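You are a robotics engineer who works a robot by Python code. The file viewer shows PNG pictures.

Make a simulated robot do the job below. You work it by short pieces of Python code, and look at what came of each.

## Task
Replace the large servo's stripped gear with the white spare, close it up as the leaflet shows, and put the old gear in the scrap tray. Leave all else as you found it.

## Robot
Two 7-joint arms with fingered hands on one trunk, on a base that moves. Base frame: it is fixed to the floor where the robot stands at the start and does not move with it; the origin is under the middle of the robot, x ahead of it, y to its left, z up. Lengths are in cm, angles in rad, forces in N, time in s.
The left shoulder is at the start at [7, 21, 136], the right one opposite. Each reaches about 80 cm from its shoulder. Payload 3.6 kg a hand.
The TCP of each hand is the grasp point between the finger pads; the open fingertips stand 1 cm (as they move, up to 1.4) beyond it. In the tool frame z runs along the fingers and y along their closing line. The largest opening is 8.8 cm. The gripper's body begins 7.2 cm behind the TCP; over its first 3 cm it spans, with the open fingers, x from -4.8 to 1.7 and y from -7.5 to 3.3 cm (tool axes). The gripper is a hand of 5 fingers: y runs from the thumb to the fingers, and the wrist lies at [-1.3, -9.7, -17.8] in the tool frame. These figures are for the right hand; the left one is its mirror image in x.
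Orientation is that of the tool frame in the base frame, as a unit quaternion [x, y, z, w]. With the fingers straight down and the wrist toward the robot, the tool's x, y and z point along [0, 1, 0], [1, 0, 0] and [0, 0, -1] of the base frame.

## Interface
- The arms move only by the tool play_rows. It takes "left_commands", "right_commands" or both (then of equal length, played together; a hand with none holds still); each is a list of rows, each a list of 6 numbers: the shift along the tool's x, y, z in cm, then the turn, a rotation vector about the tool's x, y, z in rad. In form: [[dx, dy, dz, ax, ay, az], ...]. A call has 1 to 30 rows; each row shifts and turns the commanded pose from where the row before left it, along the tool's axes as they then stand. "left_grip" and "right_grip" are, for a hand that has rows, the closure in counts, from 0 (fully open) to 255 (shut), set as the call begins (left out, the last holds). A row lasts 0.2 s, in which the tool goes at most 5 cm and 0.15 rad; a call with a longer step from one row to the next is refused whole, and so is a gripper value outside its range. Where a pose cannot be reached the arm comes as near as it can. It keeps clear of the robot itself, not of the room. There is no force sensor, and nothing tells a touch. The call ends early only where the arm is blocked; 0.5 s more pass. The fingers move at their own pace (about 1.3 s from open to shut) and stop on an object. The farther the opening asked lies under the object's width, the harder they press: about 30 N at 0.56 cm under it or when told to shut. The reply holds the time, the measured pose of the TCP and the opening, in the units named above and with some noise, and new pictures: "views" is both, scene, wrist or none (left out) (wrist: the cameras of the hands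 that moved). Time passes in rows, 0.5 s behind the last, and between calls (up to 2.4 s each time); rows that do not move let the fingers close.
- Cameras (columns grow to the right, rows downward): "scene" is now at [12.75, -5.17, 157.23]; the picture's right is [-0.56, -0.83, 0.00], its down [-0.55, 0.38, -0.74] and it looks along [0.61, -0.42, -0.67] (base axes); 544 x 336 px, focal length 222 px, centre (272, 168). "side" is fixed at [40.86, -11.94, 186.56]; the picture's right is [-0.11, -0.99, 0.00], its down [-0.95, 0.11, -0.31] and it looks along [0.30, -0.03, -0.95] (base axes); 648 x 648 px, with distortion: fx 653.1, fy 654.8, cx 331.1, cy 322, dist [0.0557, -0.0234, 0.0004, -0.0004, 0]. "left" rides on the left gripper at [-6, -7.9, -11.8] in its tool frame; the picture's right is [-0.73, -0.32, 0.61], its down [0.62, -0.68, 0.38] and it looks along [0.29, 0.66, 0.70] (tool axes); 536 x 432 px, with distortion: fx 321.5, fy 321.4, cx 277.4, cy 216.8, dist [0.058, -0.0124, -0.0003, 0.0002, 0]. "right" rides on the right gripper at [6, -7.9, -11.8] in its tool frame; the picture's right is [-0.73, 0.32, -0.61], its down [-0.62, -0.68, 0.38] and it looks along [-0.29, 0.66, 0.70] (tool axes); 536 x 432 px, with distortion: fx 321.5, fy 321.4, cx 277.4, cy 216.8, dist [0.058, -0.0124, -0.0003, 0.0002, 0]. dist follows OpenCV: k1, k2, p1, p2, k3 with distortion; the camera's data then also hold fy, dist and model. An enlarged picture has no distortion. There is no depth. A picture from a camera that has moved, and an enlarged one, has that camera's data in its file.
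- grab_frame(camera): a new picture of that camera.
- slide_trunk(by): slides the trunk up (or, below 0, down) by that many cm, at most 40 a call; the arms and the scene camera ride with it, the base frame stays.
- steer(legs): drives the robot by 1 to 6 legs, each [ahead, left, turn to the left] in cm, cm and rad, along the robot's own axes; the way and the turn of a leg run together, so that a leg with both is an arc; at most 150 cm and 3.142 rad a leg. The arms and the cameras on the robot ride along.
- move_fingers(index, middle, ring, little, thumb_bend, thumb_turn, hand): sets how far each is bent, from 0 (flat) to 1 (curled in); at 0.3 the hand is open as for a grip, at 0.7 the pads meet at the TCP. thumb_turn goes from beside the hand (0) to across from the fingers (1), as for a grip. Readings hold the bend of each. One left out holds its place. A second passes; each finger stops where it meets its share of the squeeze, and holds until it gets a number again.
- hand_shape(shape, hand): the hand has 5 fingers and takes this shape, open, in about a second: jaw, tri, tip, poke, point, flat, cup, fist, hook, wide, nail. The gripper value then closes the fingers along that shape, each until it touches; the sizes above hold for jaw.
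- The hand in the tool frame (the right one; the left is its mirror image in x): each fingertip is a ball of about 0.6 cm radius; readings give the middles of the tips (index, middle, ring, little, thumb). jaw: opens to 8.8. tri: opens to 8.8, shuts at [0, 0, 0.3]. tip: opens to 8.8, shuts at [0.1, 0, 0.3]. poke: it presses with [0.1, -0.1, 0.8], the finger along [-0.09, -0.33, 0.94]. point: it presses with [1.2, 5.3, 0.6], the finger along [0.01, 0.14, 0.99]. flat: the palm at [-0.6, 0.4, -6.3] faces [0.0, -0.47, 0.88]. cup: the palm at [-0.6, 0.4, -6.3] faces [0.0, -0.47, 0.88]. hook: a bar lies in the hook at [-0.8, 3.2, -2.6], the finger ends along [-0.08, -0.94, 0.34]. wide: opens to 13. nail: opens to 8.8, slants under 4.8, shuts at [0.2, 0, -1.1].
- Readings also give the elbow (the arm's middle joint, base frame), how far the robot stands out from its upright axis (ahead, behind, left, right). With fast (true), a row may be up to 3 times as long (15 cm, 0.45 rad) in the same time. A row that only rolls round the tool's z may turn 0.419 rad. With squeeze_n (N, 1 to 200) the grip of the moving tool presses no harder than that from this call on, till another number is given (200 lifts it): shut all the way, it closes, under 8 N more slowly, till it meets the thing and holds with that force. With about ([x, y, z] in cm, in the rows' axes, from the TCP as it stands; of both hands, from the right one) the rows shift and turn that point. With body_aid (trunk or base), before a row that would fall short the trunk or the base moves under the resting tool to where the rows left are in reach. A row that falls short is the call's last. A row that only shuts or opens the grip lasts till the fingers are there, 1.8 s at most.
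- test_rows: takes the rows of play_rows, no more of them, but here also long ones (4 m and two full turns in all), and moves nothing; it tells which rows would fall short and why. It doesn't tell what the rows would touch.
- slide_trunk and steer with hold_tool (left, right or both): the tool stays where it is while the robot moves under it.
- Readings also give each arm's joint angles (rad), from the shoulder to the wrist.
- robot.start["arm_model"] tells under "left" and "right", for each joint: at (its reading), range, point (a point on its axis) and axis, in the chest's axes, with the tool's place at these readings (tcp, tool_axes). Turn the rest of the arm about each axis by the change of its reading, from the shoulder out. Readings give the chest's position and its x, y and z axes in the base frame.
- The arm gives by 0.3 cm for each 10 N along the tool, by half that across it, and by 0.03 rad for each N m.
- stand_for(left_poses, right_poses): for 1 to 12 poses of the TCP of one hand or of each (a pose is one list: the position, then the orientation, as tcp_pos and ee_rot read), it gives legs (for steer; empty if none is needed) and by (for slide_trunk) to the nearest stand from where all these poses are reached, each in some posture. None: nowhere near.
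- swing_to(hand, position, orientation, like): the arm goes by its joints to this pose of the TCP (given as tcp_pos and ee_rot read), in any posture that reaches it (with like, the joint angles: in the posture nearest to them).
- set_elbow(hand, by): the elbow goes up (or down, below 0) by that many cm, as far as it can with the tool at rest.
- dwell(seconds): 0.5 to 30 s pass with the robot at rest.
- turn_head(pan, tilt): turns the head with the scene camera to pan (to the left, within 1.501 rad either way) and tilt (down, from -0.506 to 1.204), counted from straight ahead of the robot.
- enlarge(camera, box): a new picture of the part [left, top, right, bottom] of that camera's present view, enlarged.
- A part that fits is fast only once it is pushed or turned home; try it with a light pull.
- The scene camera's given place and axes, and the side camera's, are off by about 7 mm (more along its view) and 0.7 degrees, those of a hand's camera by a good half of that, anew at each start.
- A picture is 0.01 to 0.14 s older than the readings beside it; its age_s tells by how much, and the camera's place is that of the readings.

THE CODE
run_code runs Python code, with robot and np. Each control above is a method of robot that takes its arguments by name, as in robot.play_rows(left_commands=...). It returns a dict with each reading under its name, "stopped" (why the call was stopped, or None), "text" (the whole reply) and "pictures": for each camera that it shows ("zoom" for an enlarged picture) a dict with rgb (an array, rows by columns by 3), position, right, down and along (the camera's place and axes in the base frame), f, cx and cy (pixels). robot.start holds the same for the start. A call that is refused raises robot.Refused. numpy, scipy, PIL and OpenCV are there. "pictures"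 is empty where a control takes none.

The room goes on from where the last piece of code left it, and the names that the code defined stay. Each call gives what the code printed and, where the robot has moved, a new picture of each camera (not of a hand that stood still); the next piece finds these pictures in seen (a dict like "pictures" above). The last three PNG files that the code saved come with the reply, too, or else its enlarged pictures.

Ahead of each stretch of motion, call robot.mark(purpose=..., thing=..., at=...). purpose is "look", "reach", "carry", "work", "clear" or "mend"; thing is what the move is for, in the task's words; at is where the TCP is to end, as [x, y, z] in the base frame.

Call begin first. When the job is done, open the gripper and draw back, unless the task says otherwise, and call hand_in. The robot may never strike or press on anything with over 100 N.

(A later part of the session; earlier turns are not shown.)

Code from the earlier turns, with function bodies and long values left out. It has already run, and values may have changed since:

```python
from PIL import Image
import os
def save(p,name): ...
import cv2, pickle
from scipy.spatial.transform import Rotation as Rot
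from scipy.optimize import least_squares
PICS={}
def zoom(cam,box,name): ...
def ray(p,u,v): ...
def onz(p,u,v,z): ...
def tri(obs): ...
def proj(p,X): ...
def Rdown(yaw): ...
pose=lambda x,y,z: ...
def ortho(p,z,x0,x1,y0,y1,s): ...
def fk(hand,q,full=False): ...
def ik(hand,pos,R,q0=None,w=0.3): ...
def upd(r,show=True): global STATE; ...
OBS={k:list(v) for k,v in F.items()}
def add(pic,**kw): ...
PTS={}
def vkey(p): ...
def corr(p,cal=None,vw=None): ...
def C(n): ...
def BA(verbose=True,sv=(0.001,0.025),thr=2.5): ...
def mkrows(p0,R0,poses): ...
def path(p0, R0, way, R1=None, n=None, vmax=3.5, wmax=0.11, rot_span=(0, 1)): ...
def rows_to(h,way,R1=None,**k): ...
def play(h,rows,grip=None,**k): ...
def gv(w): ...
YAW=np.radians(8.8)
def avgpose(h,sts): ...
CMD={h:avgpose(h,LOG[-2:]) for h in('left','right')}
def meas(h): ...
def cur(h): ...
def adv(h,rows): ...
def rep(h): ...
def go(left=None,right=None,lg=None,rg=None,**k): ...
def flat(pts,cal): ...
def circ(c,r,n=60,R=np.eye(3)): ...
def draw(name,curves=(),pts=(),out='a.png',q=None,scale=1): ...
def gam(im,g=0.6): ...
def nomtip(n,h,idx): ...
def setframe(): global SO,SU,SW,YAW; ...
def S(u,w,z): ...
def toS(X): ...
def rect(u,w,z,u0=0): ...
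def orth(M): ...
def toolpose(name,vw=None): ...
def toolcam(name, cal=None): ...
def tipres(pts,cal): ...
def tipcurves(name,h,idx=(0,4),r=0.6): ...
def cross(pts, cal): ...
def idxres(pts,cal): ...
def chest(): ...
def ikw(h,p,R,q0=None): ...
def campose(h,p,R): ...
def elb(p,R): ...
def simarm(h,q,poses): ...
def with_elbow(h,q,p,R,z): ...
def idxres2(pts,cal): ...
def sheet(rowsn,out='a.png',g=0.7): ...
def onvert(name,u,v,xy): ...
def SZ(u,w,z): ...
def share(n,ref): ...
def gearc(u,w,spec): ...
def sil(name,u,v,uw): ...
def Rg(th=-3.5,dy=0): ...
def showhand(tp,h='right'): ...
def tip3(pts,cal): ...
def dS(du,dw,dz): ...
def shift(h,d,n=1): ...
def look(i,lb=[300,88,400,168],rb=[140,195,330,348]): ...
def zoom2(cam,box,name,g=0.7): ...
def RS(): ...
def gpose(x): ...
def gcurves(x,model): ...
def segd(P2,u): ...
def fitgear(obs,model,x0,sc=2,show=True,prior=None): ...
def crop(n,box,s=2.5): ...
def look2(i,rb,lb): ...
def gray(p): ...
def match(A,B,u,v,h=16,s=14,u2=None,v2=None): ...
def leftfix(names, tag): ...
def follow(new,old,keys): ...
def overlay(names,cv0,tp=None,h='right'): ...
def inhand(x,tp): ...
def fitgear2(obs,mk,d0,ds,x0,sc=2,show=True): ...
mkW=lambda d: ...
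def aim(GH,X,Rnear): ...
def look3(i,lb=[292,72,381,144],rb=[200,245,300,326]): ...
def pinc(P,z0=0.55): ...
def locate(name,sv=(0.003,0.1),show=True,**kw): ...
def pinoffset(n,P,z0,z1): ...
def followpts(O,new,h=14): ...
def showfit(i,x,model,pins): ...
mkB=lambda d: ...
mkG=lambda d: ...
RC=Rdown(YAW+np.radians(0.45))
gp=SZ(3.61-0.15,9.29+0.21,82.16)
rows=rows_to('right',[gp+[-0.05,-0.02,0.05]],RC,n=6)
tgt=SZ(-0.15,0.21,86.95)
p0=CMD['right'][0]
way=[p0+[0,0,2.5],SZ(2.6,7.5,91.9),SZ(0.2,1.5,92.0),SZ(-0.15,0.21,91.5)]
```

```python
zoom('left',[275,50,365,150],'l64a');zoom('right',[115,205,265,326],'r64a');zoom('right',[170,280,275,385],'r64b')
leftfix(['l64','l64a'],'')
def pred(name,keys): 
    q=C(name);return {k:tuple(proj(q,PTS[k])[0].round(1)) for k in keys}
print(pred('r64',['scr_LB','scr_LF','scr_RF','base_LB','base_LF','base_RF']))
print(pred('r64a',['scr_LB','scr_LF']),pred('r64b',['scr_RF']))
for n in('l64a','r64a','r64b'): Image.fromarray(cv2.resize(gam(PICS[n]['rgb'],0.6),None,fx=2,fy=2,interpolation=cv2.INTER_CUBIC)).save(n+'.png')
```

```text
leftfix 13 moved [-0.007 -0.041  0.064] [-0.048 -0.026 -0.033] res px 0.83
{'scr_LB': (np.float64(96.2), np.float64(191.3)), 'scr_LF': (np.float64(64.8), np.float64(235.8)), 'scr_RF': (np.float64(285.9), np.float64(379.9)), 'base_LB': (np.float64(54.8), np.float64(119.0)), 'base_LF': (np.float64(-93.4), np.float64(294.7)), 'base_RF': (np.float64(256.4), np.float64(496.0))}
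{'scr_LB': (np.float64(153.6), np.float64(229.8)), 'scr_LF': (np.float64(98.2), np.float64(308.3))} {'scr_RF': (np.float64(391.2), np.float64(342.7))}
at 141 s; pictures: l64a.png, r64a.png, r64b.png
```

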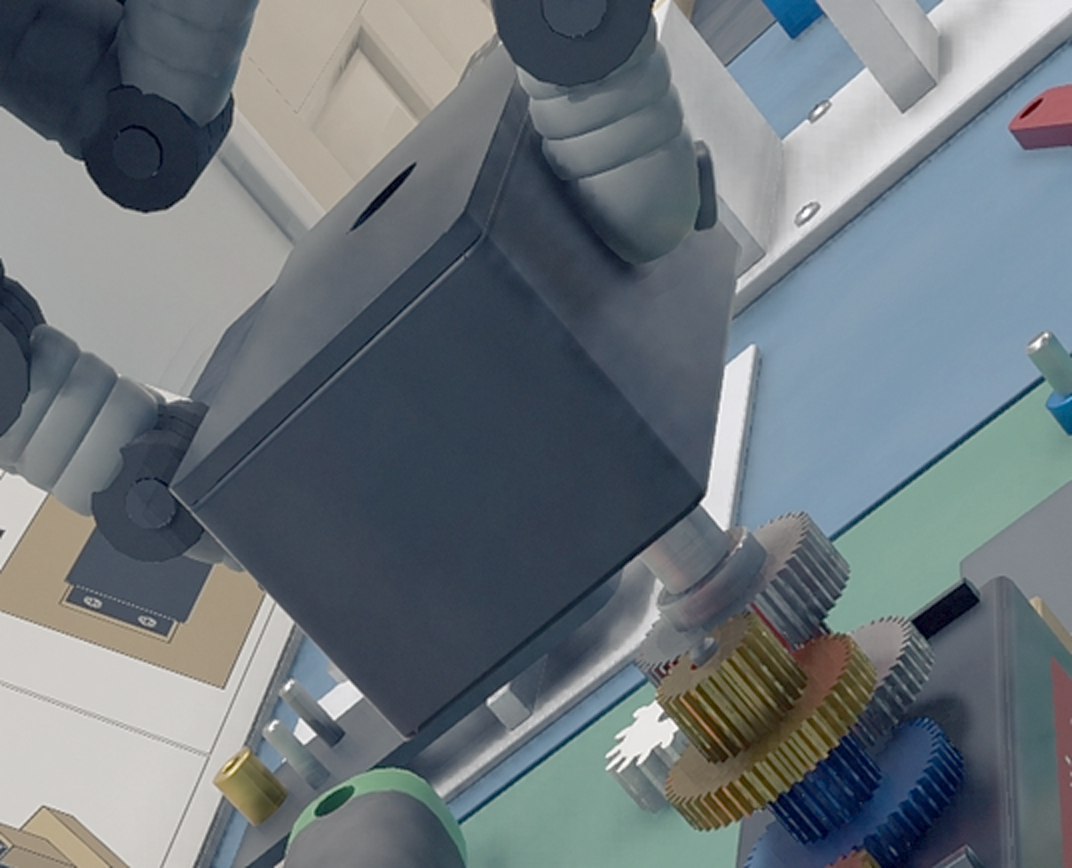

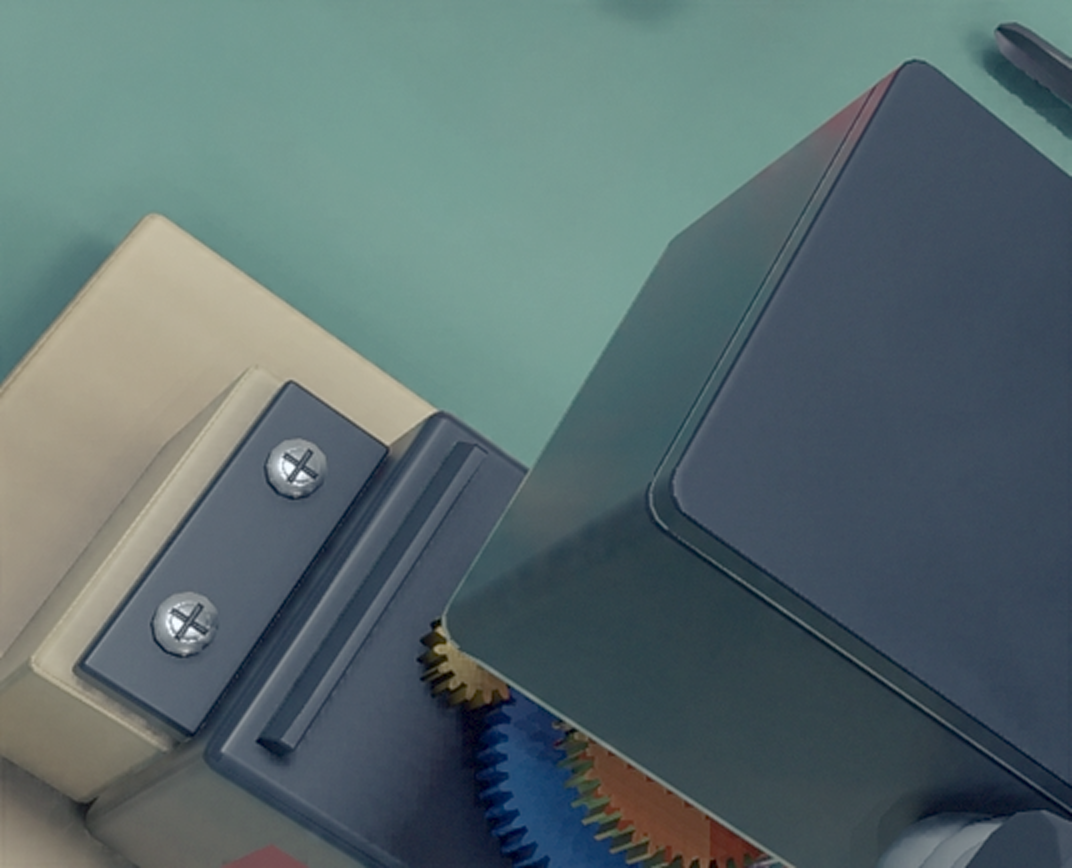

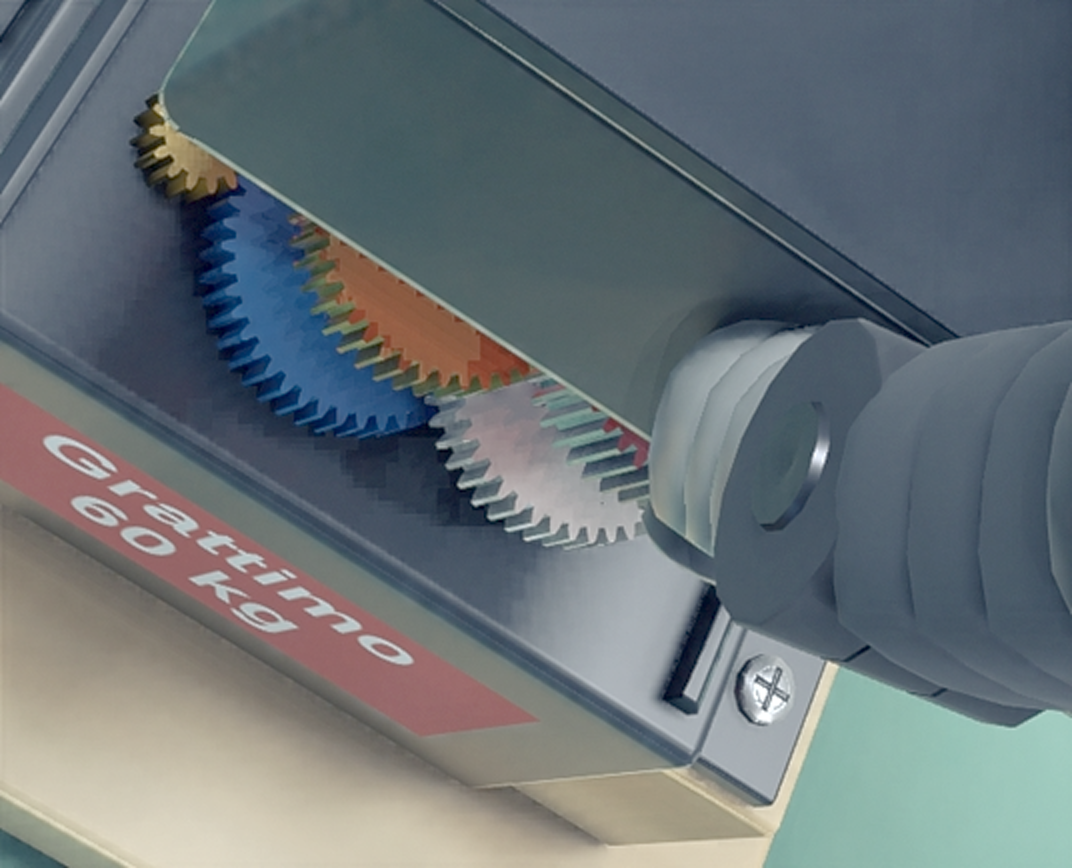

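```python
add('r64a',scr_LB=(300/2,467/2),scr_LF=(189/2,623/2),base_LB=(154/2,214/2));add('r64b',scr_RF=(770/2,690/2))
tp64=locate('r64a');print(toS(tp64[0]),toS(CMD['right'][0]))
RS=np.stack([SU,SW,[0,0,1.]],1)
CA,CB,CH=3.6,1.8,3.32
def cedges(A=CA,B=CB,H=CH,r=0.06):
    return {'bl':((-A,-B,0),(-A,B,0)),'bf':((-A,-B,0),(A,-B,0)),'tb':((-A,B,H),(A,B,H)),'tl':((-A,-B,H),(-A,B,H)),'tf':((-A,-B,H),(A,-B,H)),'tr':((A,-B,H),(A,B,H)),
            'vlb':((-A+r,B-r,0),(-A+r,B-r,H)),'vrf':((A-r,-B+r,0),(A-r,-B+r,H)),'br':((A,-B,0),(A,B,0))}
def cpose(x): return S(*x[:3]),RS@Rot.from_rotvec(np.radians(x[3:6])).as_matrix()
def cres(x,ob,pts=(),**k):
    p,R=cpose(x);E=cedges(**k);out=[]
    for n,e,uvs in ob:
        q=C(n);a,b=proj(q,p+np.array(E[e])@R.T);t=(b-a)/np.linalg.norm(b-a);nn=np.array([-t[1],t[0]])
        out+=[(np.array(uv)/2-a)@nn for uv in uvs]
    for n,X,uv in pts: out+=list(np.array(uv)/2-proj(C(n),p+R@np.array(X))[0])
    return np.array(out)
ob64=[('r64a','bl',[(660,257),(530,470),(452,600)]),('r64a','bf',[(470,657),(600,745),(770,860)]),('r64a','tb',[(930,66),(1070,178)]),('r64a','tl',[(897,75),(678,470)]),('r64a','tf',[(690,518),(1070,785)]),
('r64b','bf',[(190,140),(400,275),(645,438)]),('l64a','bl',[(420,731),(640,548),(697,502)]),('l64a','bf',[(707,487),(737,255)]),('l64a','vlb',[(180,500),(405,730)]),('l64a','tb',[(178,478),(300,243)]),('l64a','tr',[(300,240),(490,58)])]
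pt64=[('l64a',(1.1,0,CH),(384,196))]
s=least_squares(lambda x:cres(x,ob64,pt64),[0,0,5,0,0,0],loss='soft_l1');print(s.x,s.fun.round(1));X64=s.x
def cshow(x,names,out='a.png',g=0.6):
    p,R=cpose(x);cv=[p+np.array(e)@R.T for e in cedges().values()]+[circ(p+R@[1.1,0,CH],0.45,R=R)];ims=[]
    for n in names:
        im=cv2.resize(gam(PICS[n]['rgb'],g),None,fx=1.5,fy=1.5,interpolation=cv2.INTER_CUBIC).copy();q=C(n)
        for c in cv: cv2.polylines(im,[np.round((proj(q,c)*1.5-0.5)*16).astype(np.int32)],False,(0,255,255),1,cv2.LINE_AA,4)
        ims.append(im)
        if os.path.exists(n+'.png'): os.remove(n+'.png')
    Image.fromarray(np.hstack(ims)).save(out)
cshow(X64,['r64a','l64a'],'a.png');cshow([0,0,0.55,0,0,0],['r8','l8'],'b.png')
```

```text
loc r64a [-0.018 -0.091  0.008] [-0.005  0.01   0.136] res [ 0.3  0.1 -0.1  0.2 -0.3 -0.1  0.3 -0.6]
[-0.288  0.22   7.349] [-0.15   0.21   7.294]
[0.011 0.04  5.133 0.034 0.518 0.891] [ 0.4  0.3  0.9 -1.2 -0.   1.5  4.9  4.2 -4.  -4.   0.2  0.1 -0.8 -1.9 -0.9  1.9  4.4  4.5 -1.  -4.  -0.6  4.5  7.   3.  -0.5 -1.   2.7 -0.7]
at 141 s; pictures: a.png, b.png
```

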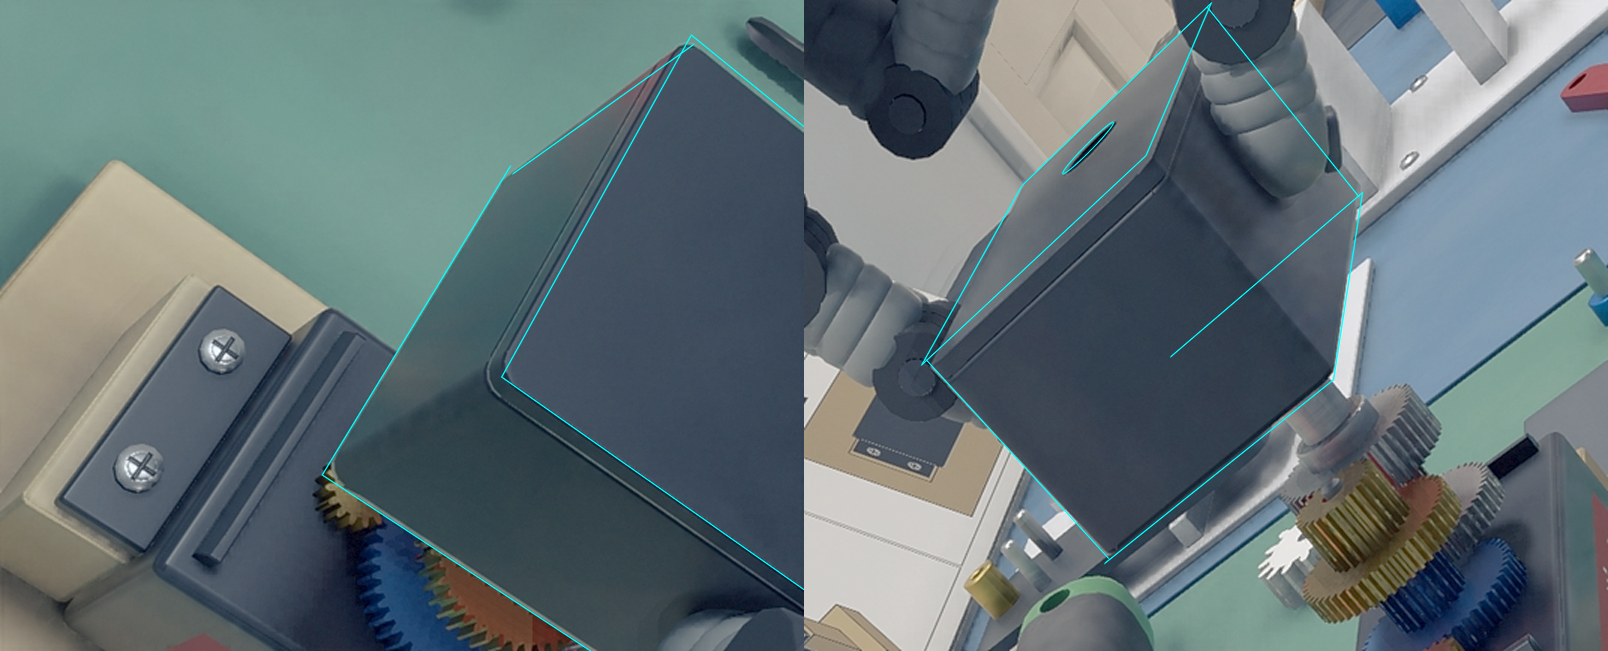

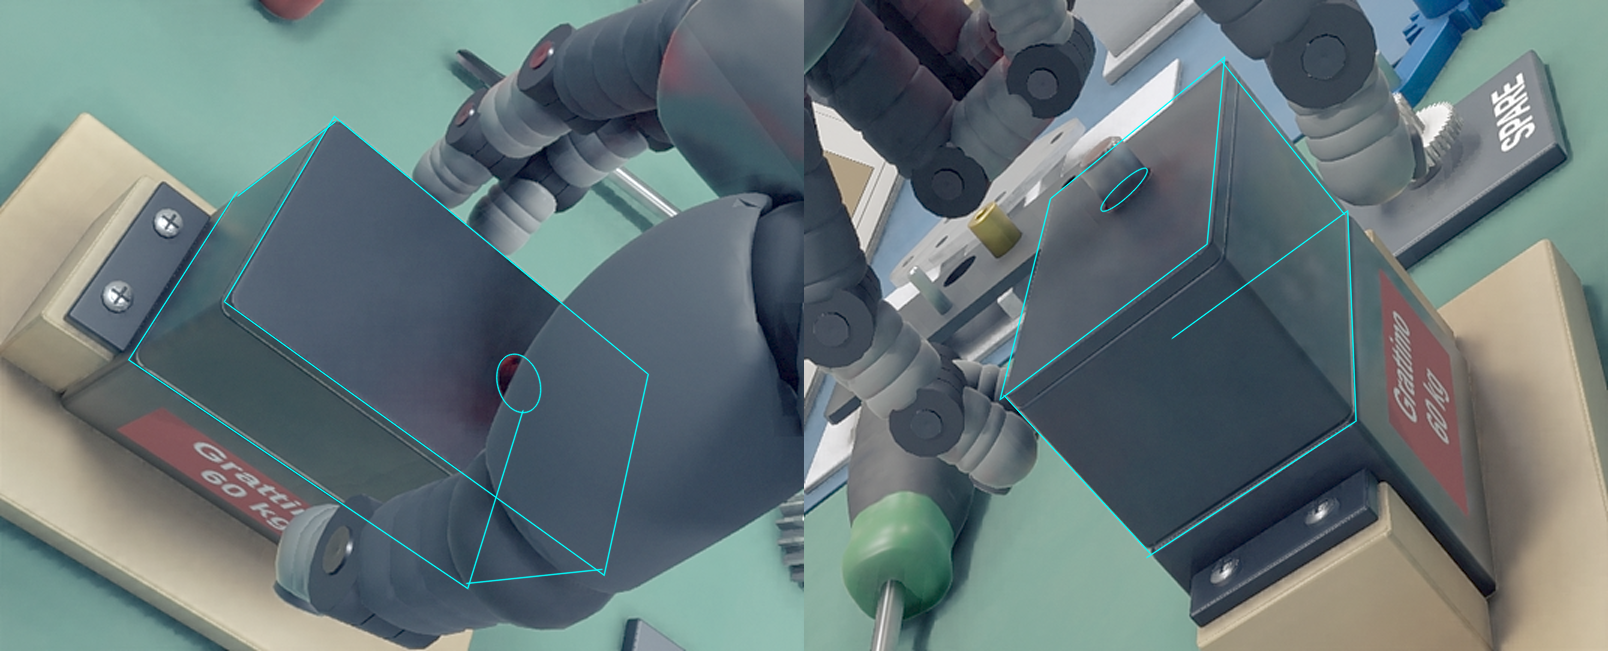

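```python
def refine(n,x,edges,dims,s=6,k=14,lo=0.12,hi=0.88):
    # automatic edge points near the projected model edges; returns in 2x px
    from scipy.ndimage import map_coordinates,gaussian_filter
    im=gaussian_filter(np.asarray(PICS[n]['rgb'],float)**0.6,(0.7,0.7,0));q=C(n);p,R=cpose(x);E=cedges(*dims);out=[]
    for e in edges:
        e,l0,h0=(e,lo,hi) if isinstance(e,str) else e
        A=p+np.array(E[e])@R.T;a,b=proj(q,A);t=(b-a)/np.linalg.norm(b-a);nn=np.array([-t[1],t[0]]);pts=[]
        for f in np.linspace(l0,h0,k):
            c=proj(q,A[0]+(A[1]-A[0])*f)[0]
            if not(8<c[0]<im.shape[1]-8 and 8<c[1]<im.shape[0]-8): continue
            d=np.arange(-s,s+.01,0.25);P=c+d[:,None,None]*nn+np.arange(-3,4)[None,:,None]*t-0.5
            v=np.stack([map_coordinates(im[...,j],[P[...,1],P[...,0]],order=1).mean(1) for j in range(3)],1)
            g=np.linalg.norm(np.gradient(v,axis=0),axis=1);i=g.argmax()
            if 0<i<len(d)-1 and g[i]>0.08: pts.append(2*(c+d[i]*nn))
        if pts: out.append((n,e,pts))
    return out
f15=lambda L,o=0:[((u-o)/1.5*2,v/1.5*2) for u,v in L]
ob8=[('r8','tb',f15([(345,125),(555,297)])),('r8','tl',f15([(328,130),(233,292)])),('r8','tf',f15([(243,310),(450,463)])),('r8','bl',f15([(228,207),(138,352)])),('r8','bf',f15([(147,364),(340,502)])),
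('l8','bl',f15([(1160,547),(1345,420)],804)),('l8','bf',f15([(1354,405),(1346,225)],804)),('l8','vlb',f15([(1008,400),(1150,550)],804)),('l8','tb',f15([(1006,390),(1051,203)],804)),('l8','tr',f15([(1060,190),(1215,65)],804))]
def joint(z): 
    k=dict(A=z[12],B=z[13],H=z[14]);return np.r_[cres(z[:6],ob64,**k),cres(z[6:12],ob8,**k)]
s=least_squares(joint,np.r_[X64,0,0,.55,0,0,0,CA,CB,CH],loss='soft_l1');print(s.x.reshape(-1,3));print(s.fun.round(1))
DIM=tuple(s.x[12:]);X64,X8=s.x[:6],s.x[6:12]
for it in range(2):
    ob64=refine('r64a',X64,['bl',('bf',.05,.4),('tb',.05,.3),'tl',('tf',.05,.5)],DIM,s=4)+refine('r64b',X64,[('bf',.05,.55)],DIM,s=4)+refine('l64a',X64,['bl','bf','vlb','tb','tr'],DIM,s=4)
    ob8=refine('r8',X8,['bl',('bf',.05,.5),('tb',.05,.6),'tl',('tf',.05,.5)],DIM,s=3)+refine('l8',X8,['bl','bf','vlb','tb','tr'],DIM,s=3)
    s=least_squares(joint,s.x,loss='soft_l1');DIM=tuple(s.x[12:]);X64,X8=s.x[:6],s.x[6:12];print(s.x.reshape(-1,3),np.abs(s.fun).mean())
for o,x in((ob64,X64),(ob8,X8)): print([(n,e,len(u),cres(x,[(n,e,u)],A=DIM[0],B=DIM[1],H=DIM[2]).mean().round(1)) for n,e,u in o])
```

```text
[[ 0.089 -0.004  5.211]
 [-0.813  0.127  0.783]
 [ 0.12  -0.01   0.623]
 [-0.769 -0.05  -0.183]
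 [ 3.681  1.789  3.195]]
[ 0.  -0.2  0.2 -0.8  0.5  2.  -0.  -0.3 -0.2 -0.2 -0.   0.3 -0.3 -1.3 -0.2  0.4  0.7  0.2  1.4 -0.9 -0.3  2.2  2.   0.7  1.1 -1.3 -1.2 -1.7  0.1  0.6 -1.
  0.5 -1.4  0.2 -2.4  1.3 -1.8 -0.1  2.1  0.5  0.5  0.2  0.2 -1.   1.2 -1. ]
[[ 0.013  0.003  5.203]
 [-0.681 -0.104  0.734]
 [ 0.018 -0.026  0.6  ]
 [-0.69   0.043 -0.174]
 [ 3.603  1.793  3.223]] 0.669268046405629
[[ 0.007  0.001  5.202]
 [-0.673 -0.099  0.678]
 [ 0.01  -0.023  0.597]
 [-0.668  0.088 -0.131]
 [ 3.596  1.793  3.225]] 0.6166713559369296
[('r64a', 'bl', 14, np.float64(0.3)), ('r64a', 'bf', 13, np.float64(-0.3)), ('r64a', 'tb', 7, np.float64(-0.1)), ('r64a', 'tl', 14, np.float64(-0.7)), ('r64a', 'tf', 11, np.float64(-0.1)), ('r64b', 'bf', 12, np.float64(-0.5)), ('l64a', 'bl', 14, np.float64(1.4)), ('l64a', 'bf', 14, np.float64(0.7)), ('l64a', 'vlb', 14, np.float64(0.3)), ('l64a', 'tb', 13, np.float64(0.4)), ('l64a', 'tr', 11, np.float64(0.0))]
[('r8', 'bl', 14, np.float64(0.1)), ('r8', 'bf', 14, np.float64(-0.1)), ('r8', 'tb', 13, np.float64(-1.5)), ('r8', 'tl', 14, np.float64(0.0)), ('r8', 'tf', 14, np.float64(-0.1)), ('l8', 'bl', 13, np.float64(-0.2)), ('l8', 'bf', 14, np.float64(0.9)), ('l8', 'vlb', 14, np.float64(0.3)), ('l8', 'tb', 14, np.float64(0.1)), ('l8', 'tr', 12, np.float64(0.2))]
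at 141 s; pictures: none, as the robot has not moved
```

```python
def cover_move(x,gap,n,gain=1.0):
    pc,Rc=cpose(x);pt,Rt=cpose(X8);pt=pt+[0,0,gap]
    dR=Rot.from_rotvec(gain*Rot.from_matrix(Rt@Rc.T).as_rotvec()).as_matrix()
    p0,R0=CMD['right'];p1=pt+dR@(p0-pc)
    print('move',(p1-p0)@RS,np.degrees(Rot.from_matrix(dR).as_rotvec())@RS)
    return rows_to('right',[p1],dR@R0,n=n,rot_span=(0,0.6))
r=go(right=cover_move(X64,1.35,6))
zoom('left',[280,70,400,175],'l65');zoom('right',[115,205,290,346],'r65');zoom('right',[170,280,275,385],'r65b')
leftfix(['l65'],'')
print(pred('r65',['scr_LB','scr_LF','base_LB']),pred('r65b',['scr_RF']))
os.remove('r65b.png')
for n in('l65','r65'): Image.fromarray(cv2.resize(gam(PICS[n]['rgb'],0.6),None,fx=2,fy=2,interpolation=cv2.INTER_CUBIC)).save(n+'.png')
```

```text
move [ 0.013 -0.021 -3.255] [ 0.004  0.182 -0.809]
right t 142.6 tcp [65.43 -7.86 88.16] yaw 8.28 meas-cmd [ 0.025 -0.068 -0.085] [-0.17  -0.185  0.309] w 2.88
   q [-0.103, 0.243, -0.55, 1.894, -0.229, -1.145, 0.658] tips [[0.69, 2.06, 0.4], [-0.75, 2.03, 0.27], [-2.09, -0.49, -5.55], [-3.06, -0.55, -5.91], [-0.19, -2.39, 0.22]] bend [0.57, 0.57, 1.0, 1.0, 0.57, 1.0]
["right joints allow a turn about the tool's z of: [0.698, -4.363]"]
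leftfix 13 moved [-0.001 -0.046  0.062] [-0.071 -0.023 -0.024] res px 1.06
{'scr_LB': (np.float64(184.5), np.float64(139.6)), 'scr_LF': (np.float64(134.4), np.float64(212.9)), 'base_LB': (np.float64(106.0), np.float64(27.0))} {'scr_RF': (np.float64(506.6), np.float64(310.4))}
at 143 s; pictures: scene, right, side, l65.png, r65.png
```

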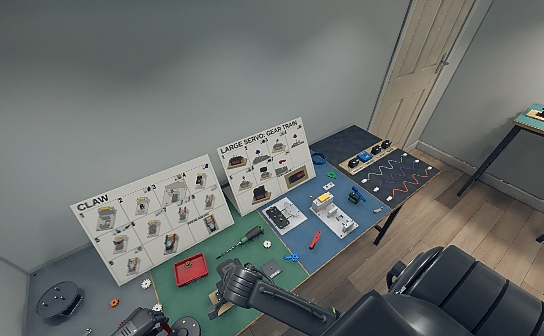

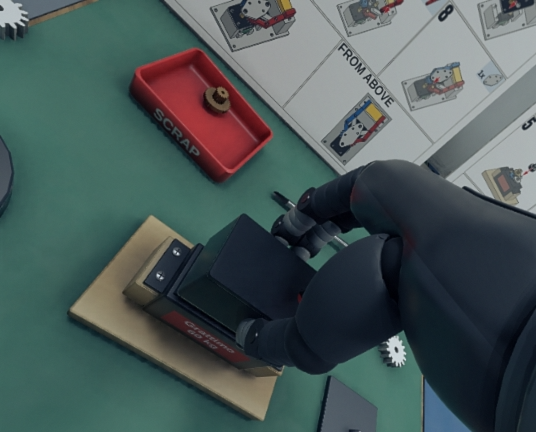

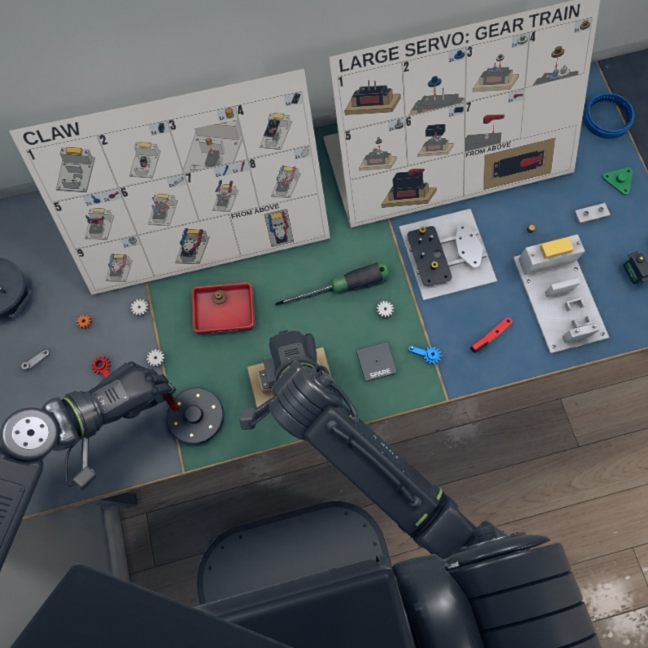

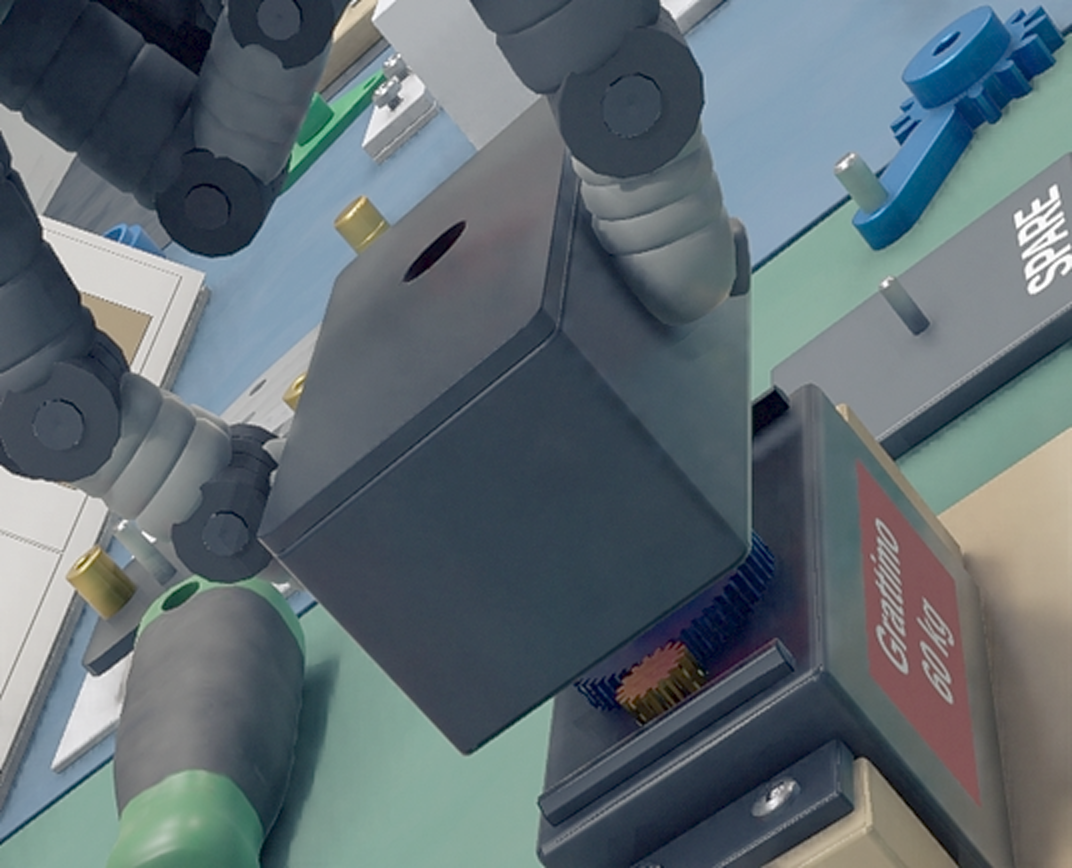

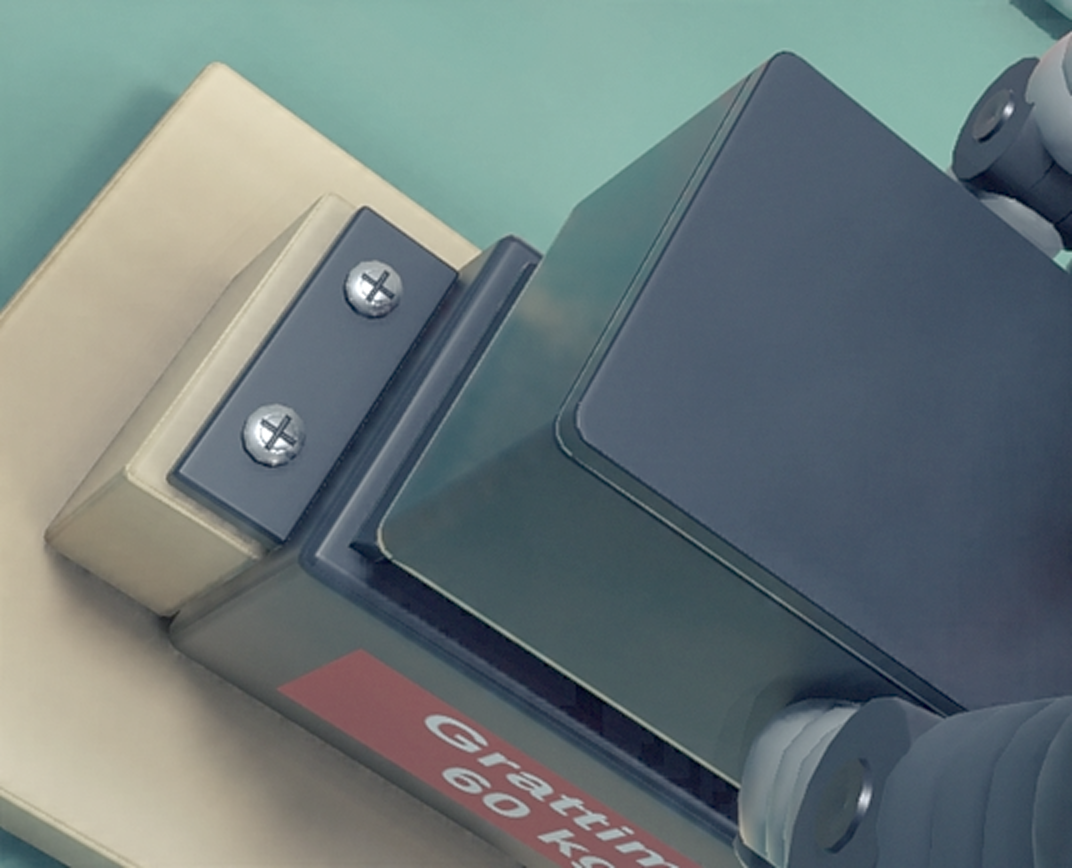

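```python
add('r65',scr_LB=(377/2,286/2),scr_LF=(279/2,432/2),base_LB=(217/2,62/2))
tp65=locate('r65');print(toS(tp65[0]),toS(CMD['right'][0]))
def coverfit(x,rn,ln,extra=()):
    for s_ in(8,5,3):
        ob=refine(rn,x,['bl',('bf',.05,.45),('tb',.05,.3),'tl',('tf',.05,.5)],DIM,s=s_)+refine(ln,x,['bl','bf','vlb','tb',('tr',.3,.9)],DIM,s=s_)
        s=least_squares(lambda z:cres(z,ob,A=DIM[0],B=DIM[1],H=DIM[2]),x,loss='soft_l1');x=s.x
    print('cover rel. seat',x-X8,'res',np.abs(s.fun).mean().round(2),[(n,e,len(u),float(cres(x,[(n,e,u)],A=DIM[0],B=DIM[1],H=DIM[2]).mean().round(1))) for n,e,u in ob])
    return x
X65=coverfit(X8+[0,0,1.38,0,0,0],'r65','l65')
cshow(X65,['r65','l65'])
```

```text
loc r65 [ 0.072 -0.047 -0.029] [-0.033  0.077  0.015] res [-0.6  0.3  0.2 -0.1  0.7 -0.5]
[-0.162  0.091  4.067] [-0.137  0.189  4.04 ]
cover rel. seat [ 0.097 -0.124  1.342 -0.245  0.02   0.349] res 0.64 [('r65', 'bl', 14, 0.1), ('r65', 'bf', 14, 0.3), ('r65', 'tb', 14, 0.0), ('r65', 'tl', 14, 0.1), ('r65', 'tf', 13, 0.2), ('l65', 'bl', 14, 0.9), ('l65', 'bf', 14, 0.0), ('l65', 'vlb', 14, -1.5), ('l65', 'tb', 14, 0.1), ('l65', 'tr', 13, 0.3)]
at 143 s; pictures: a.png
```

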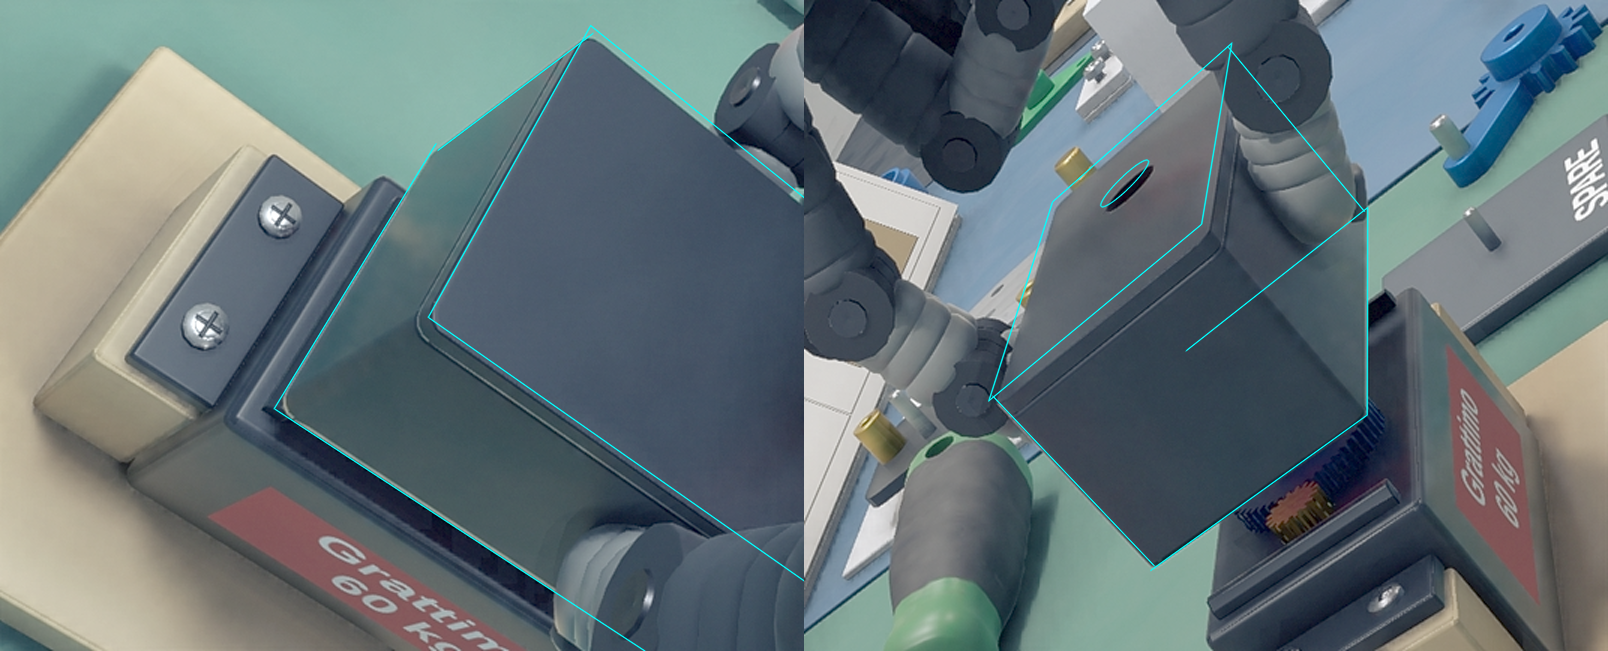

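```python
rows=cover_move(X65,1.2,2)
rows+=[[0,0,0.1,0,0,0],[0,0,0.25,0,0,0],[0,0,0.25,0,0,0],[0,0,0.15,0,0,0]]
r=go(right=rows)
zoom('left',[280,70,400,175],'l66');zoom('right',[115,205,290,346],'r66')
leftfix(['l66'],'')
print(pred('r66',['scr_LB','scr_LF','base_LB']))
follow('r66','r65',['scr_LB','scr_LF','base_LB'])
print({k:[o for o in OBS[k] if o[0]=='r66'] for k in['scr_LB','scr_LF','base_LB']})
for n in('l66','r66'): Image.fromarray(cv2.resize(gam(PICS[n]['rgb'],0.6),None,fx=2,fy=2,interpolation=cv2.INTER_CUBIC)).save(n+'.png')
```

```text
move [-0.096  0.117 -0.141] [ 0.244 -0.022 -0.349]
right t 144.3 tcp [65.51 -7.59 87.2 ] yaw 7.86 meas-cmd [ 0.001  0.086 -0.154] [0.138 0.083 0.248] w 2.9
   q [-0.105, 0.23, -0.55, 1.857, -0.243, -1.11, 0.674] tips [[0.69, 2.06, 0.4], [-0.75, 2.03, 0.27], [-2.09, -0.49, -5.55], [-3.06, -0.55, -5.91], [-0.19, -2.39, 0.22]] bend [0.57, 0.58, 1.0, 1.0, 0.57, 1.0]
["right joints allow a turn about the tool's z of: [0.698, -4.189]"]
leftfix 13 moved [-0.008 -0.048  0.062] [-0.065 -0.018 -0.032] res px 0.97
{'scr_LB': (np.float64(208.5), np.float64(148.4)), 'scr_LF': (np.float64(158.4), np.float64(226.2)), 'base_LB': (np.float64(121.5), np.float64(31.2))}
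lost scr_LB None
lost scr_LF None
{'scr_LB': [], 'scr_LF': [], 'base_LB': [('r66', np.float32(125.09166), np.float32(28.361214))]}
at 144 s; pictures: scene, right, side, l66.png, r66.png
```

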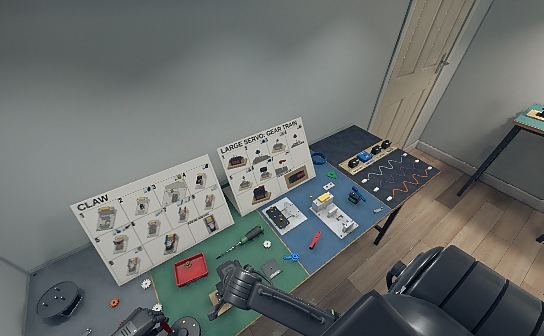

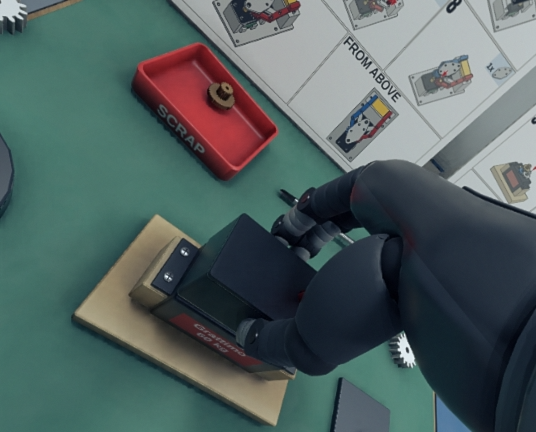

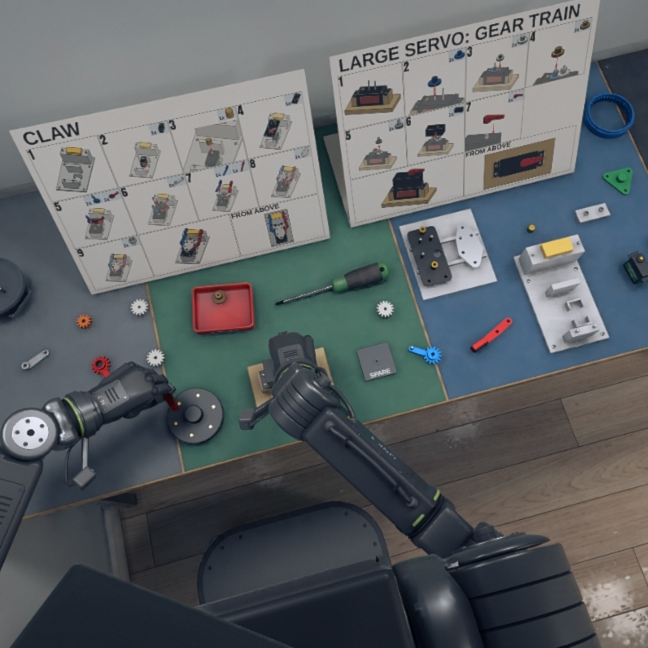

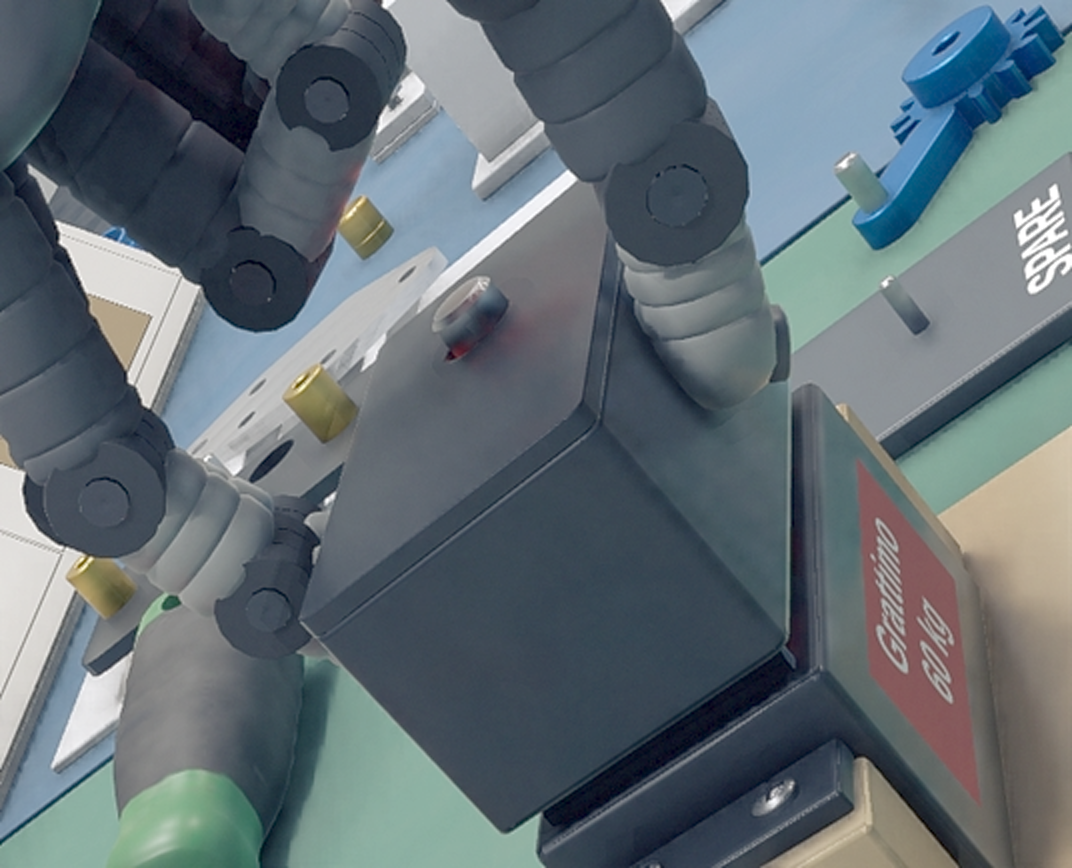

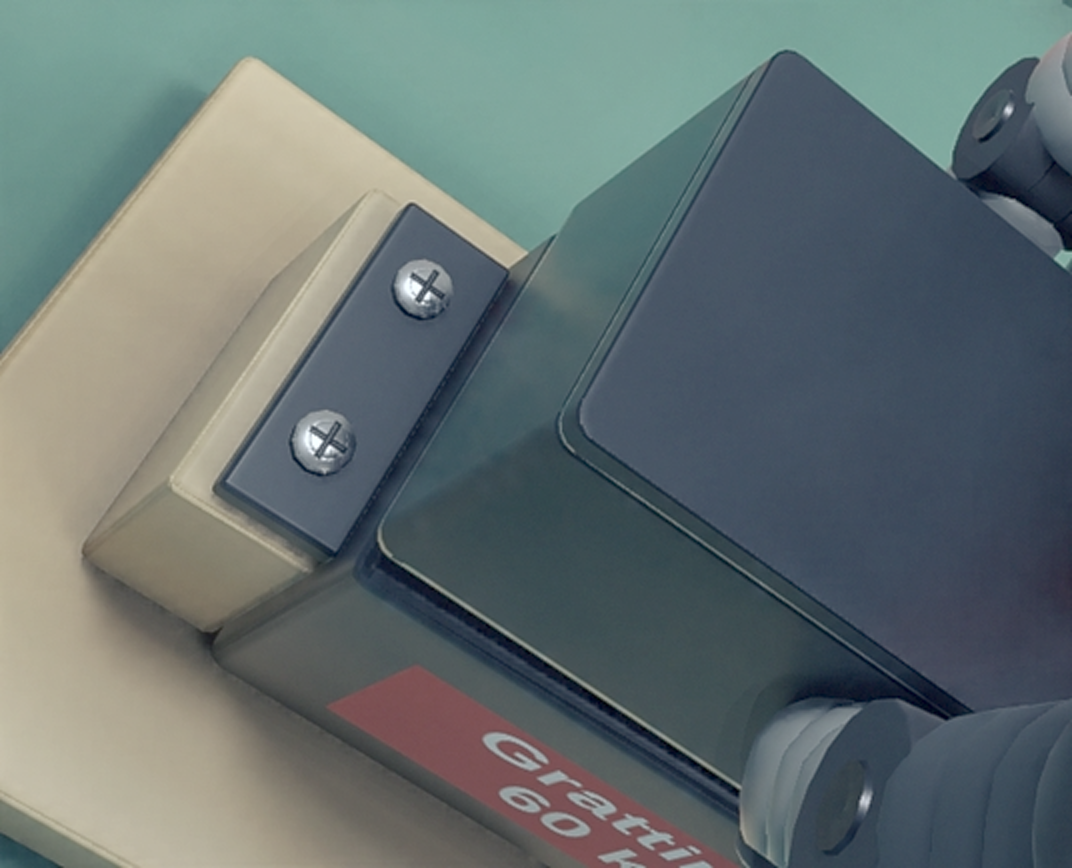

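```python
add('r66',scr_LB=(427/2,286/2),scr_LF=(328/2,439/2),base_LB=(249/2,57/2))
tp66=locate('r66');print(toS(tp66[0]),toS(CMD['right'][0]))
X66=coverfit(X8+[0,0,0.4,0,0,0],'r66','l66')
```

```text
loc r66 [ 0.026 -0.    -0.046] [-0.132 -0.004 -0.004] res [-0.2  0.6 -0.2 -0.1  0.9 -0.9]
[-0.372  0.263  3.12 ] [-0.236  0.309  3.149]
cover rel. seat [-0.128  0.086  0.396  2.089  0.476 -0.088] res 1.0 [('r66', 'bl', 14, 0.3), ('r66', 'bf', 14, 0.8), ('r66', 'tb', 14, -1.7), ('r66', 'tl', 14, -0.3), ('r66', 'tf', 12, 0.7), ('l66', 'bl', 14, -0.5), ('l66', 'bf', 14, -0.3), ('l66', 'vlb', 8, -1.8), ('l66', 'tb', 12, 0.2), ('l66', 'tr', 14, -0.0)]
at 144 s; pictures: none, as the robot has not moved
```

```python
def carry_x(x,tpa,tpb):
    p,R=cpose(x);p2=tpb[0]+tpb[1]@tpa[1].T@(p-tpa[0]);R2=tpb[1]@tpa[1].T@R
    return np.r_[toS(p2),np.degrees(Rot.from_matrix(RS.T@R2).as_rotvec())]
x0=carry_x(X65,tp65,tp66);print(x0-X8,carry_x(X64,tp64,tp66)-X8)
x=x0
for s_ in(3,2):
    ob=refine('r66',x,['bl',('bf',.05,.45),('tb',.05,.3),'tl',('tf',.05,.5)],DIM,s=s_)+refine('l66',x,['bl','bf','vlb','tb',('tr',.3,.9)],DIM,s=s_)
    s=least_squares(lambda z:cres(z,ob,A=DIM[0],B=DIM[1],H=DIM[2]),x,loss='soft_l1');x=s.x
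    print(x-X8,np.abs(s.fun).mean(),[(n,e,len(u),float(cres(x,[(n,e,u)],A=DIM[0],B=DIM[1],H=DIM[2]).mean().round(1))) for n,e,u in ob])
X66=x
CA,CB,CH=DIM;cedges.__defaults__=(CA,CB,CH,0.06)
cshow(X66,['r66','l66'])
```

```text
[-0.12   0.054  0.393 -0.036  0.176 -0.131] [-0.105  0.061  0.374 -0.006  0.179 -0.172]
[-0.12   0.046  0.391 -0.311  0.286 -0.404] 0.4497486726907343 [('r66', 'bl', 14, 0.2), ('r66', 'bf', 14, 0.5), ('r66', 'tb', 14, -0.1), ('r66', 'tl', 14, 0.1), ('r66', 'tf', 13, 0.0), ('l66', 'bl', 14, 0.2), ('l66', 'bf', 14, -0.0), ('l66', 'vlb', 14, -0.8), ('l66', 'tb', 12, -0.4), ('l66', 'tr', 13, -0.1)]
[-0.121  0.042  0.391 -0.354  0.287 -0.441] 0.4056916461097753 [('r66', 'bl', 14, 0.2), ('r66', 'bf', 14, 0.4), ('r66', 'tb', 14, -0.1), ('r66', 'tl', 14, 0.1), ('r66', 'tf', 13, 0.0), ('l66', 'bl', 14, 0.2), ('l66', 'bf', 13, 0.1), ('l66', 'vlb', 14, -0.8), ('l66', 'tb', 13, -0.2), ('l66', 'tr', 14, -0.0)]
at 144 s; pictures: a.png
```

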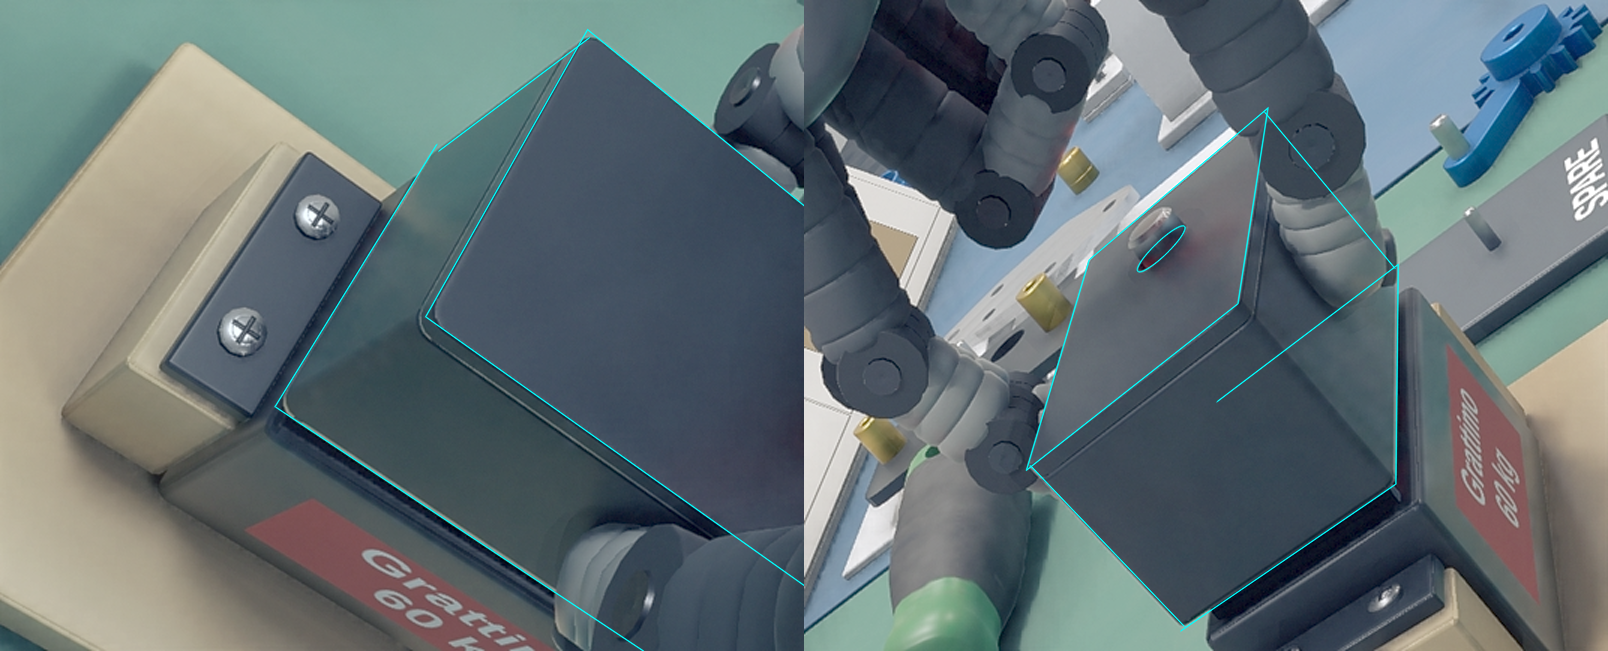

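```python
robot.mark(purpose='work',thing='servo cover',at=[float(x) for x in CMD['right'][0]+dS(0.08,-0.04,-0.65)])
p0,R0=CMD['right'];R1=Rot.from_rotvec([0,0,np.radians(0.25)]).as_matrix()@R0
poses=[(p0+dS(0.08,-0.04,-0.02),R1),(p0+dS(0.08,-0.04,-0.1),R1),(p0+dS(0.08,-0.04,-0.3),R1),(p0+dS(0.08,-0.04,-0.5),R1),(p0+dS(0.08,-0.04,-0.62),R1)]
r=go(right=mkrows(p0,R0,poses))
zoom('left',[280,70,400,175],'l67');zoom('right',[115,205,290,346],'r67')
leftfix(['l67'],'')
print(pred('r67',['scr_LB','scr_LF','base_LB']))
for n in('l67','r67'): Image.fromarray(cv2.resize(gam(PICS[n]['rgb'],0.6),None,fx=2,fy=2,interpolation=cv2.INTER_CUBIC)).save(n+'.png')
```

```text
right t 145.6 tcp [65.54 -7.8  87.01] yaw 7.7 meas-cmd [ 0.058 -0.038  0.276] [ 0.149 -0.078 -0.164] w 2.9
   q [-0.098, 0.248, -0.562, 1.848, -0.239, -1.1, 0.696] tips [[0.73, 1.91, 0.4], [-0.75, 2.03, 0.27], [-2.09, -0.49, -5.55], [-3.06, -0.55, -5.91], [-0.19, -2.39, 0.22]] bend [0.57, 0.58, 1.0, 1.0, 0.57, 1.0]
["right joints allow a turn about the tool's z of: [0.698, -4.189]"]
leftfix 13 moved [ 0.009 -0.098  0.059] [-0.126 -0.022 -0.022] res px 1.02
{'scr_LB': (np.float64(213.7), np.float64(127.5)), 'scr_LF': (np.float64(163.7), np.float64(204.5)), 'base_LB': (np.float64(125.1), np.float64(14.0))}
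at 146 s; pictures: scene, right, side, l67.png, r67.png
```

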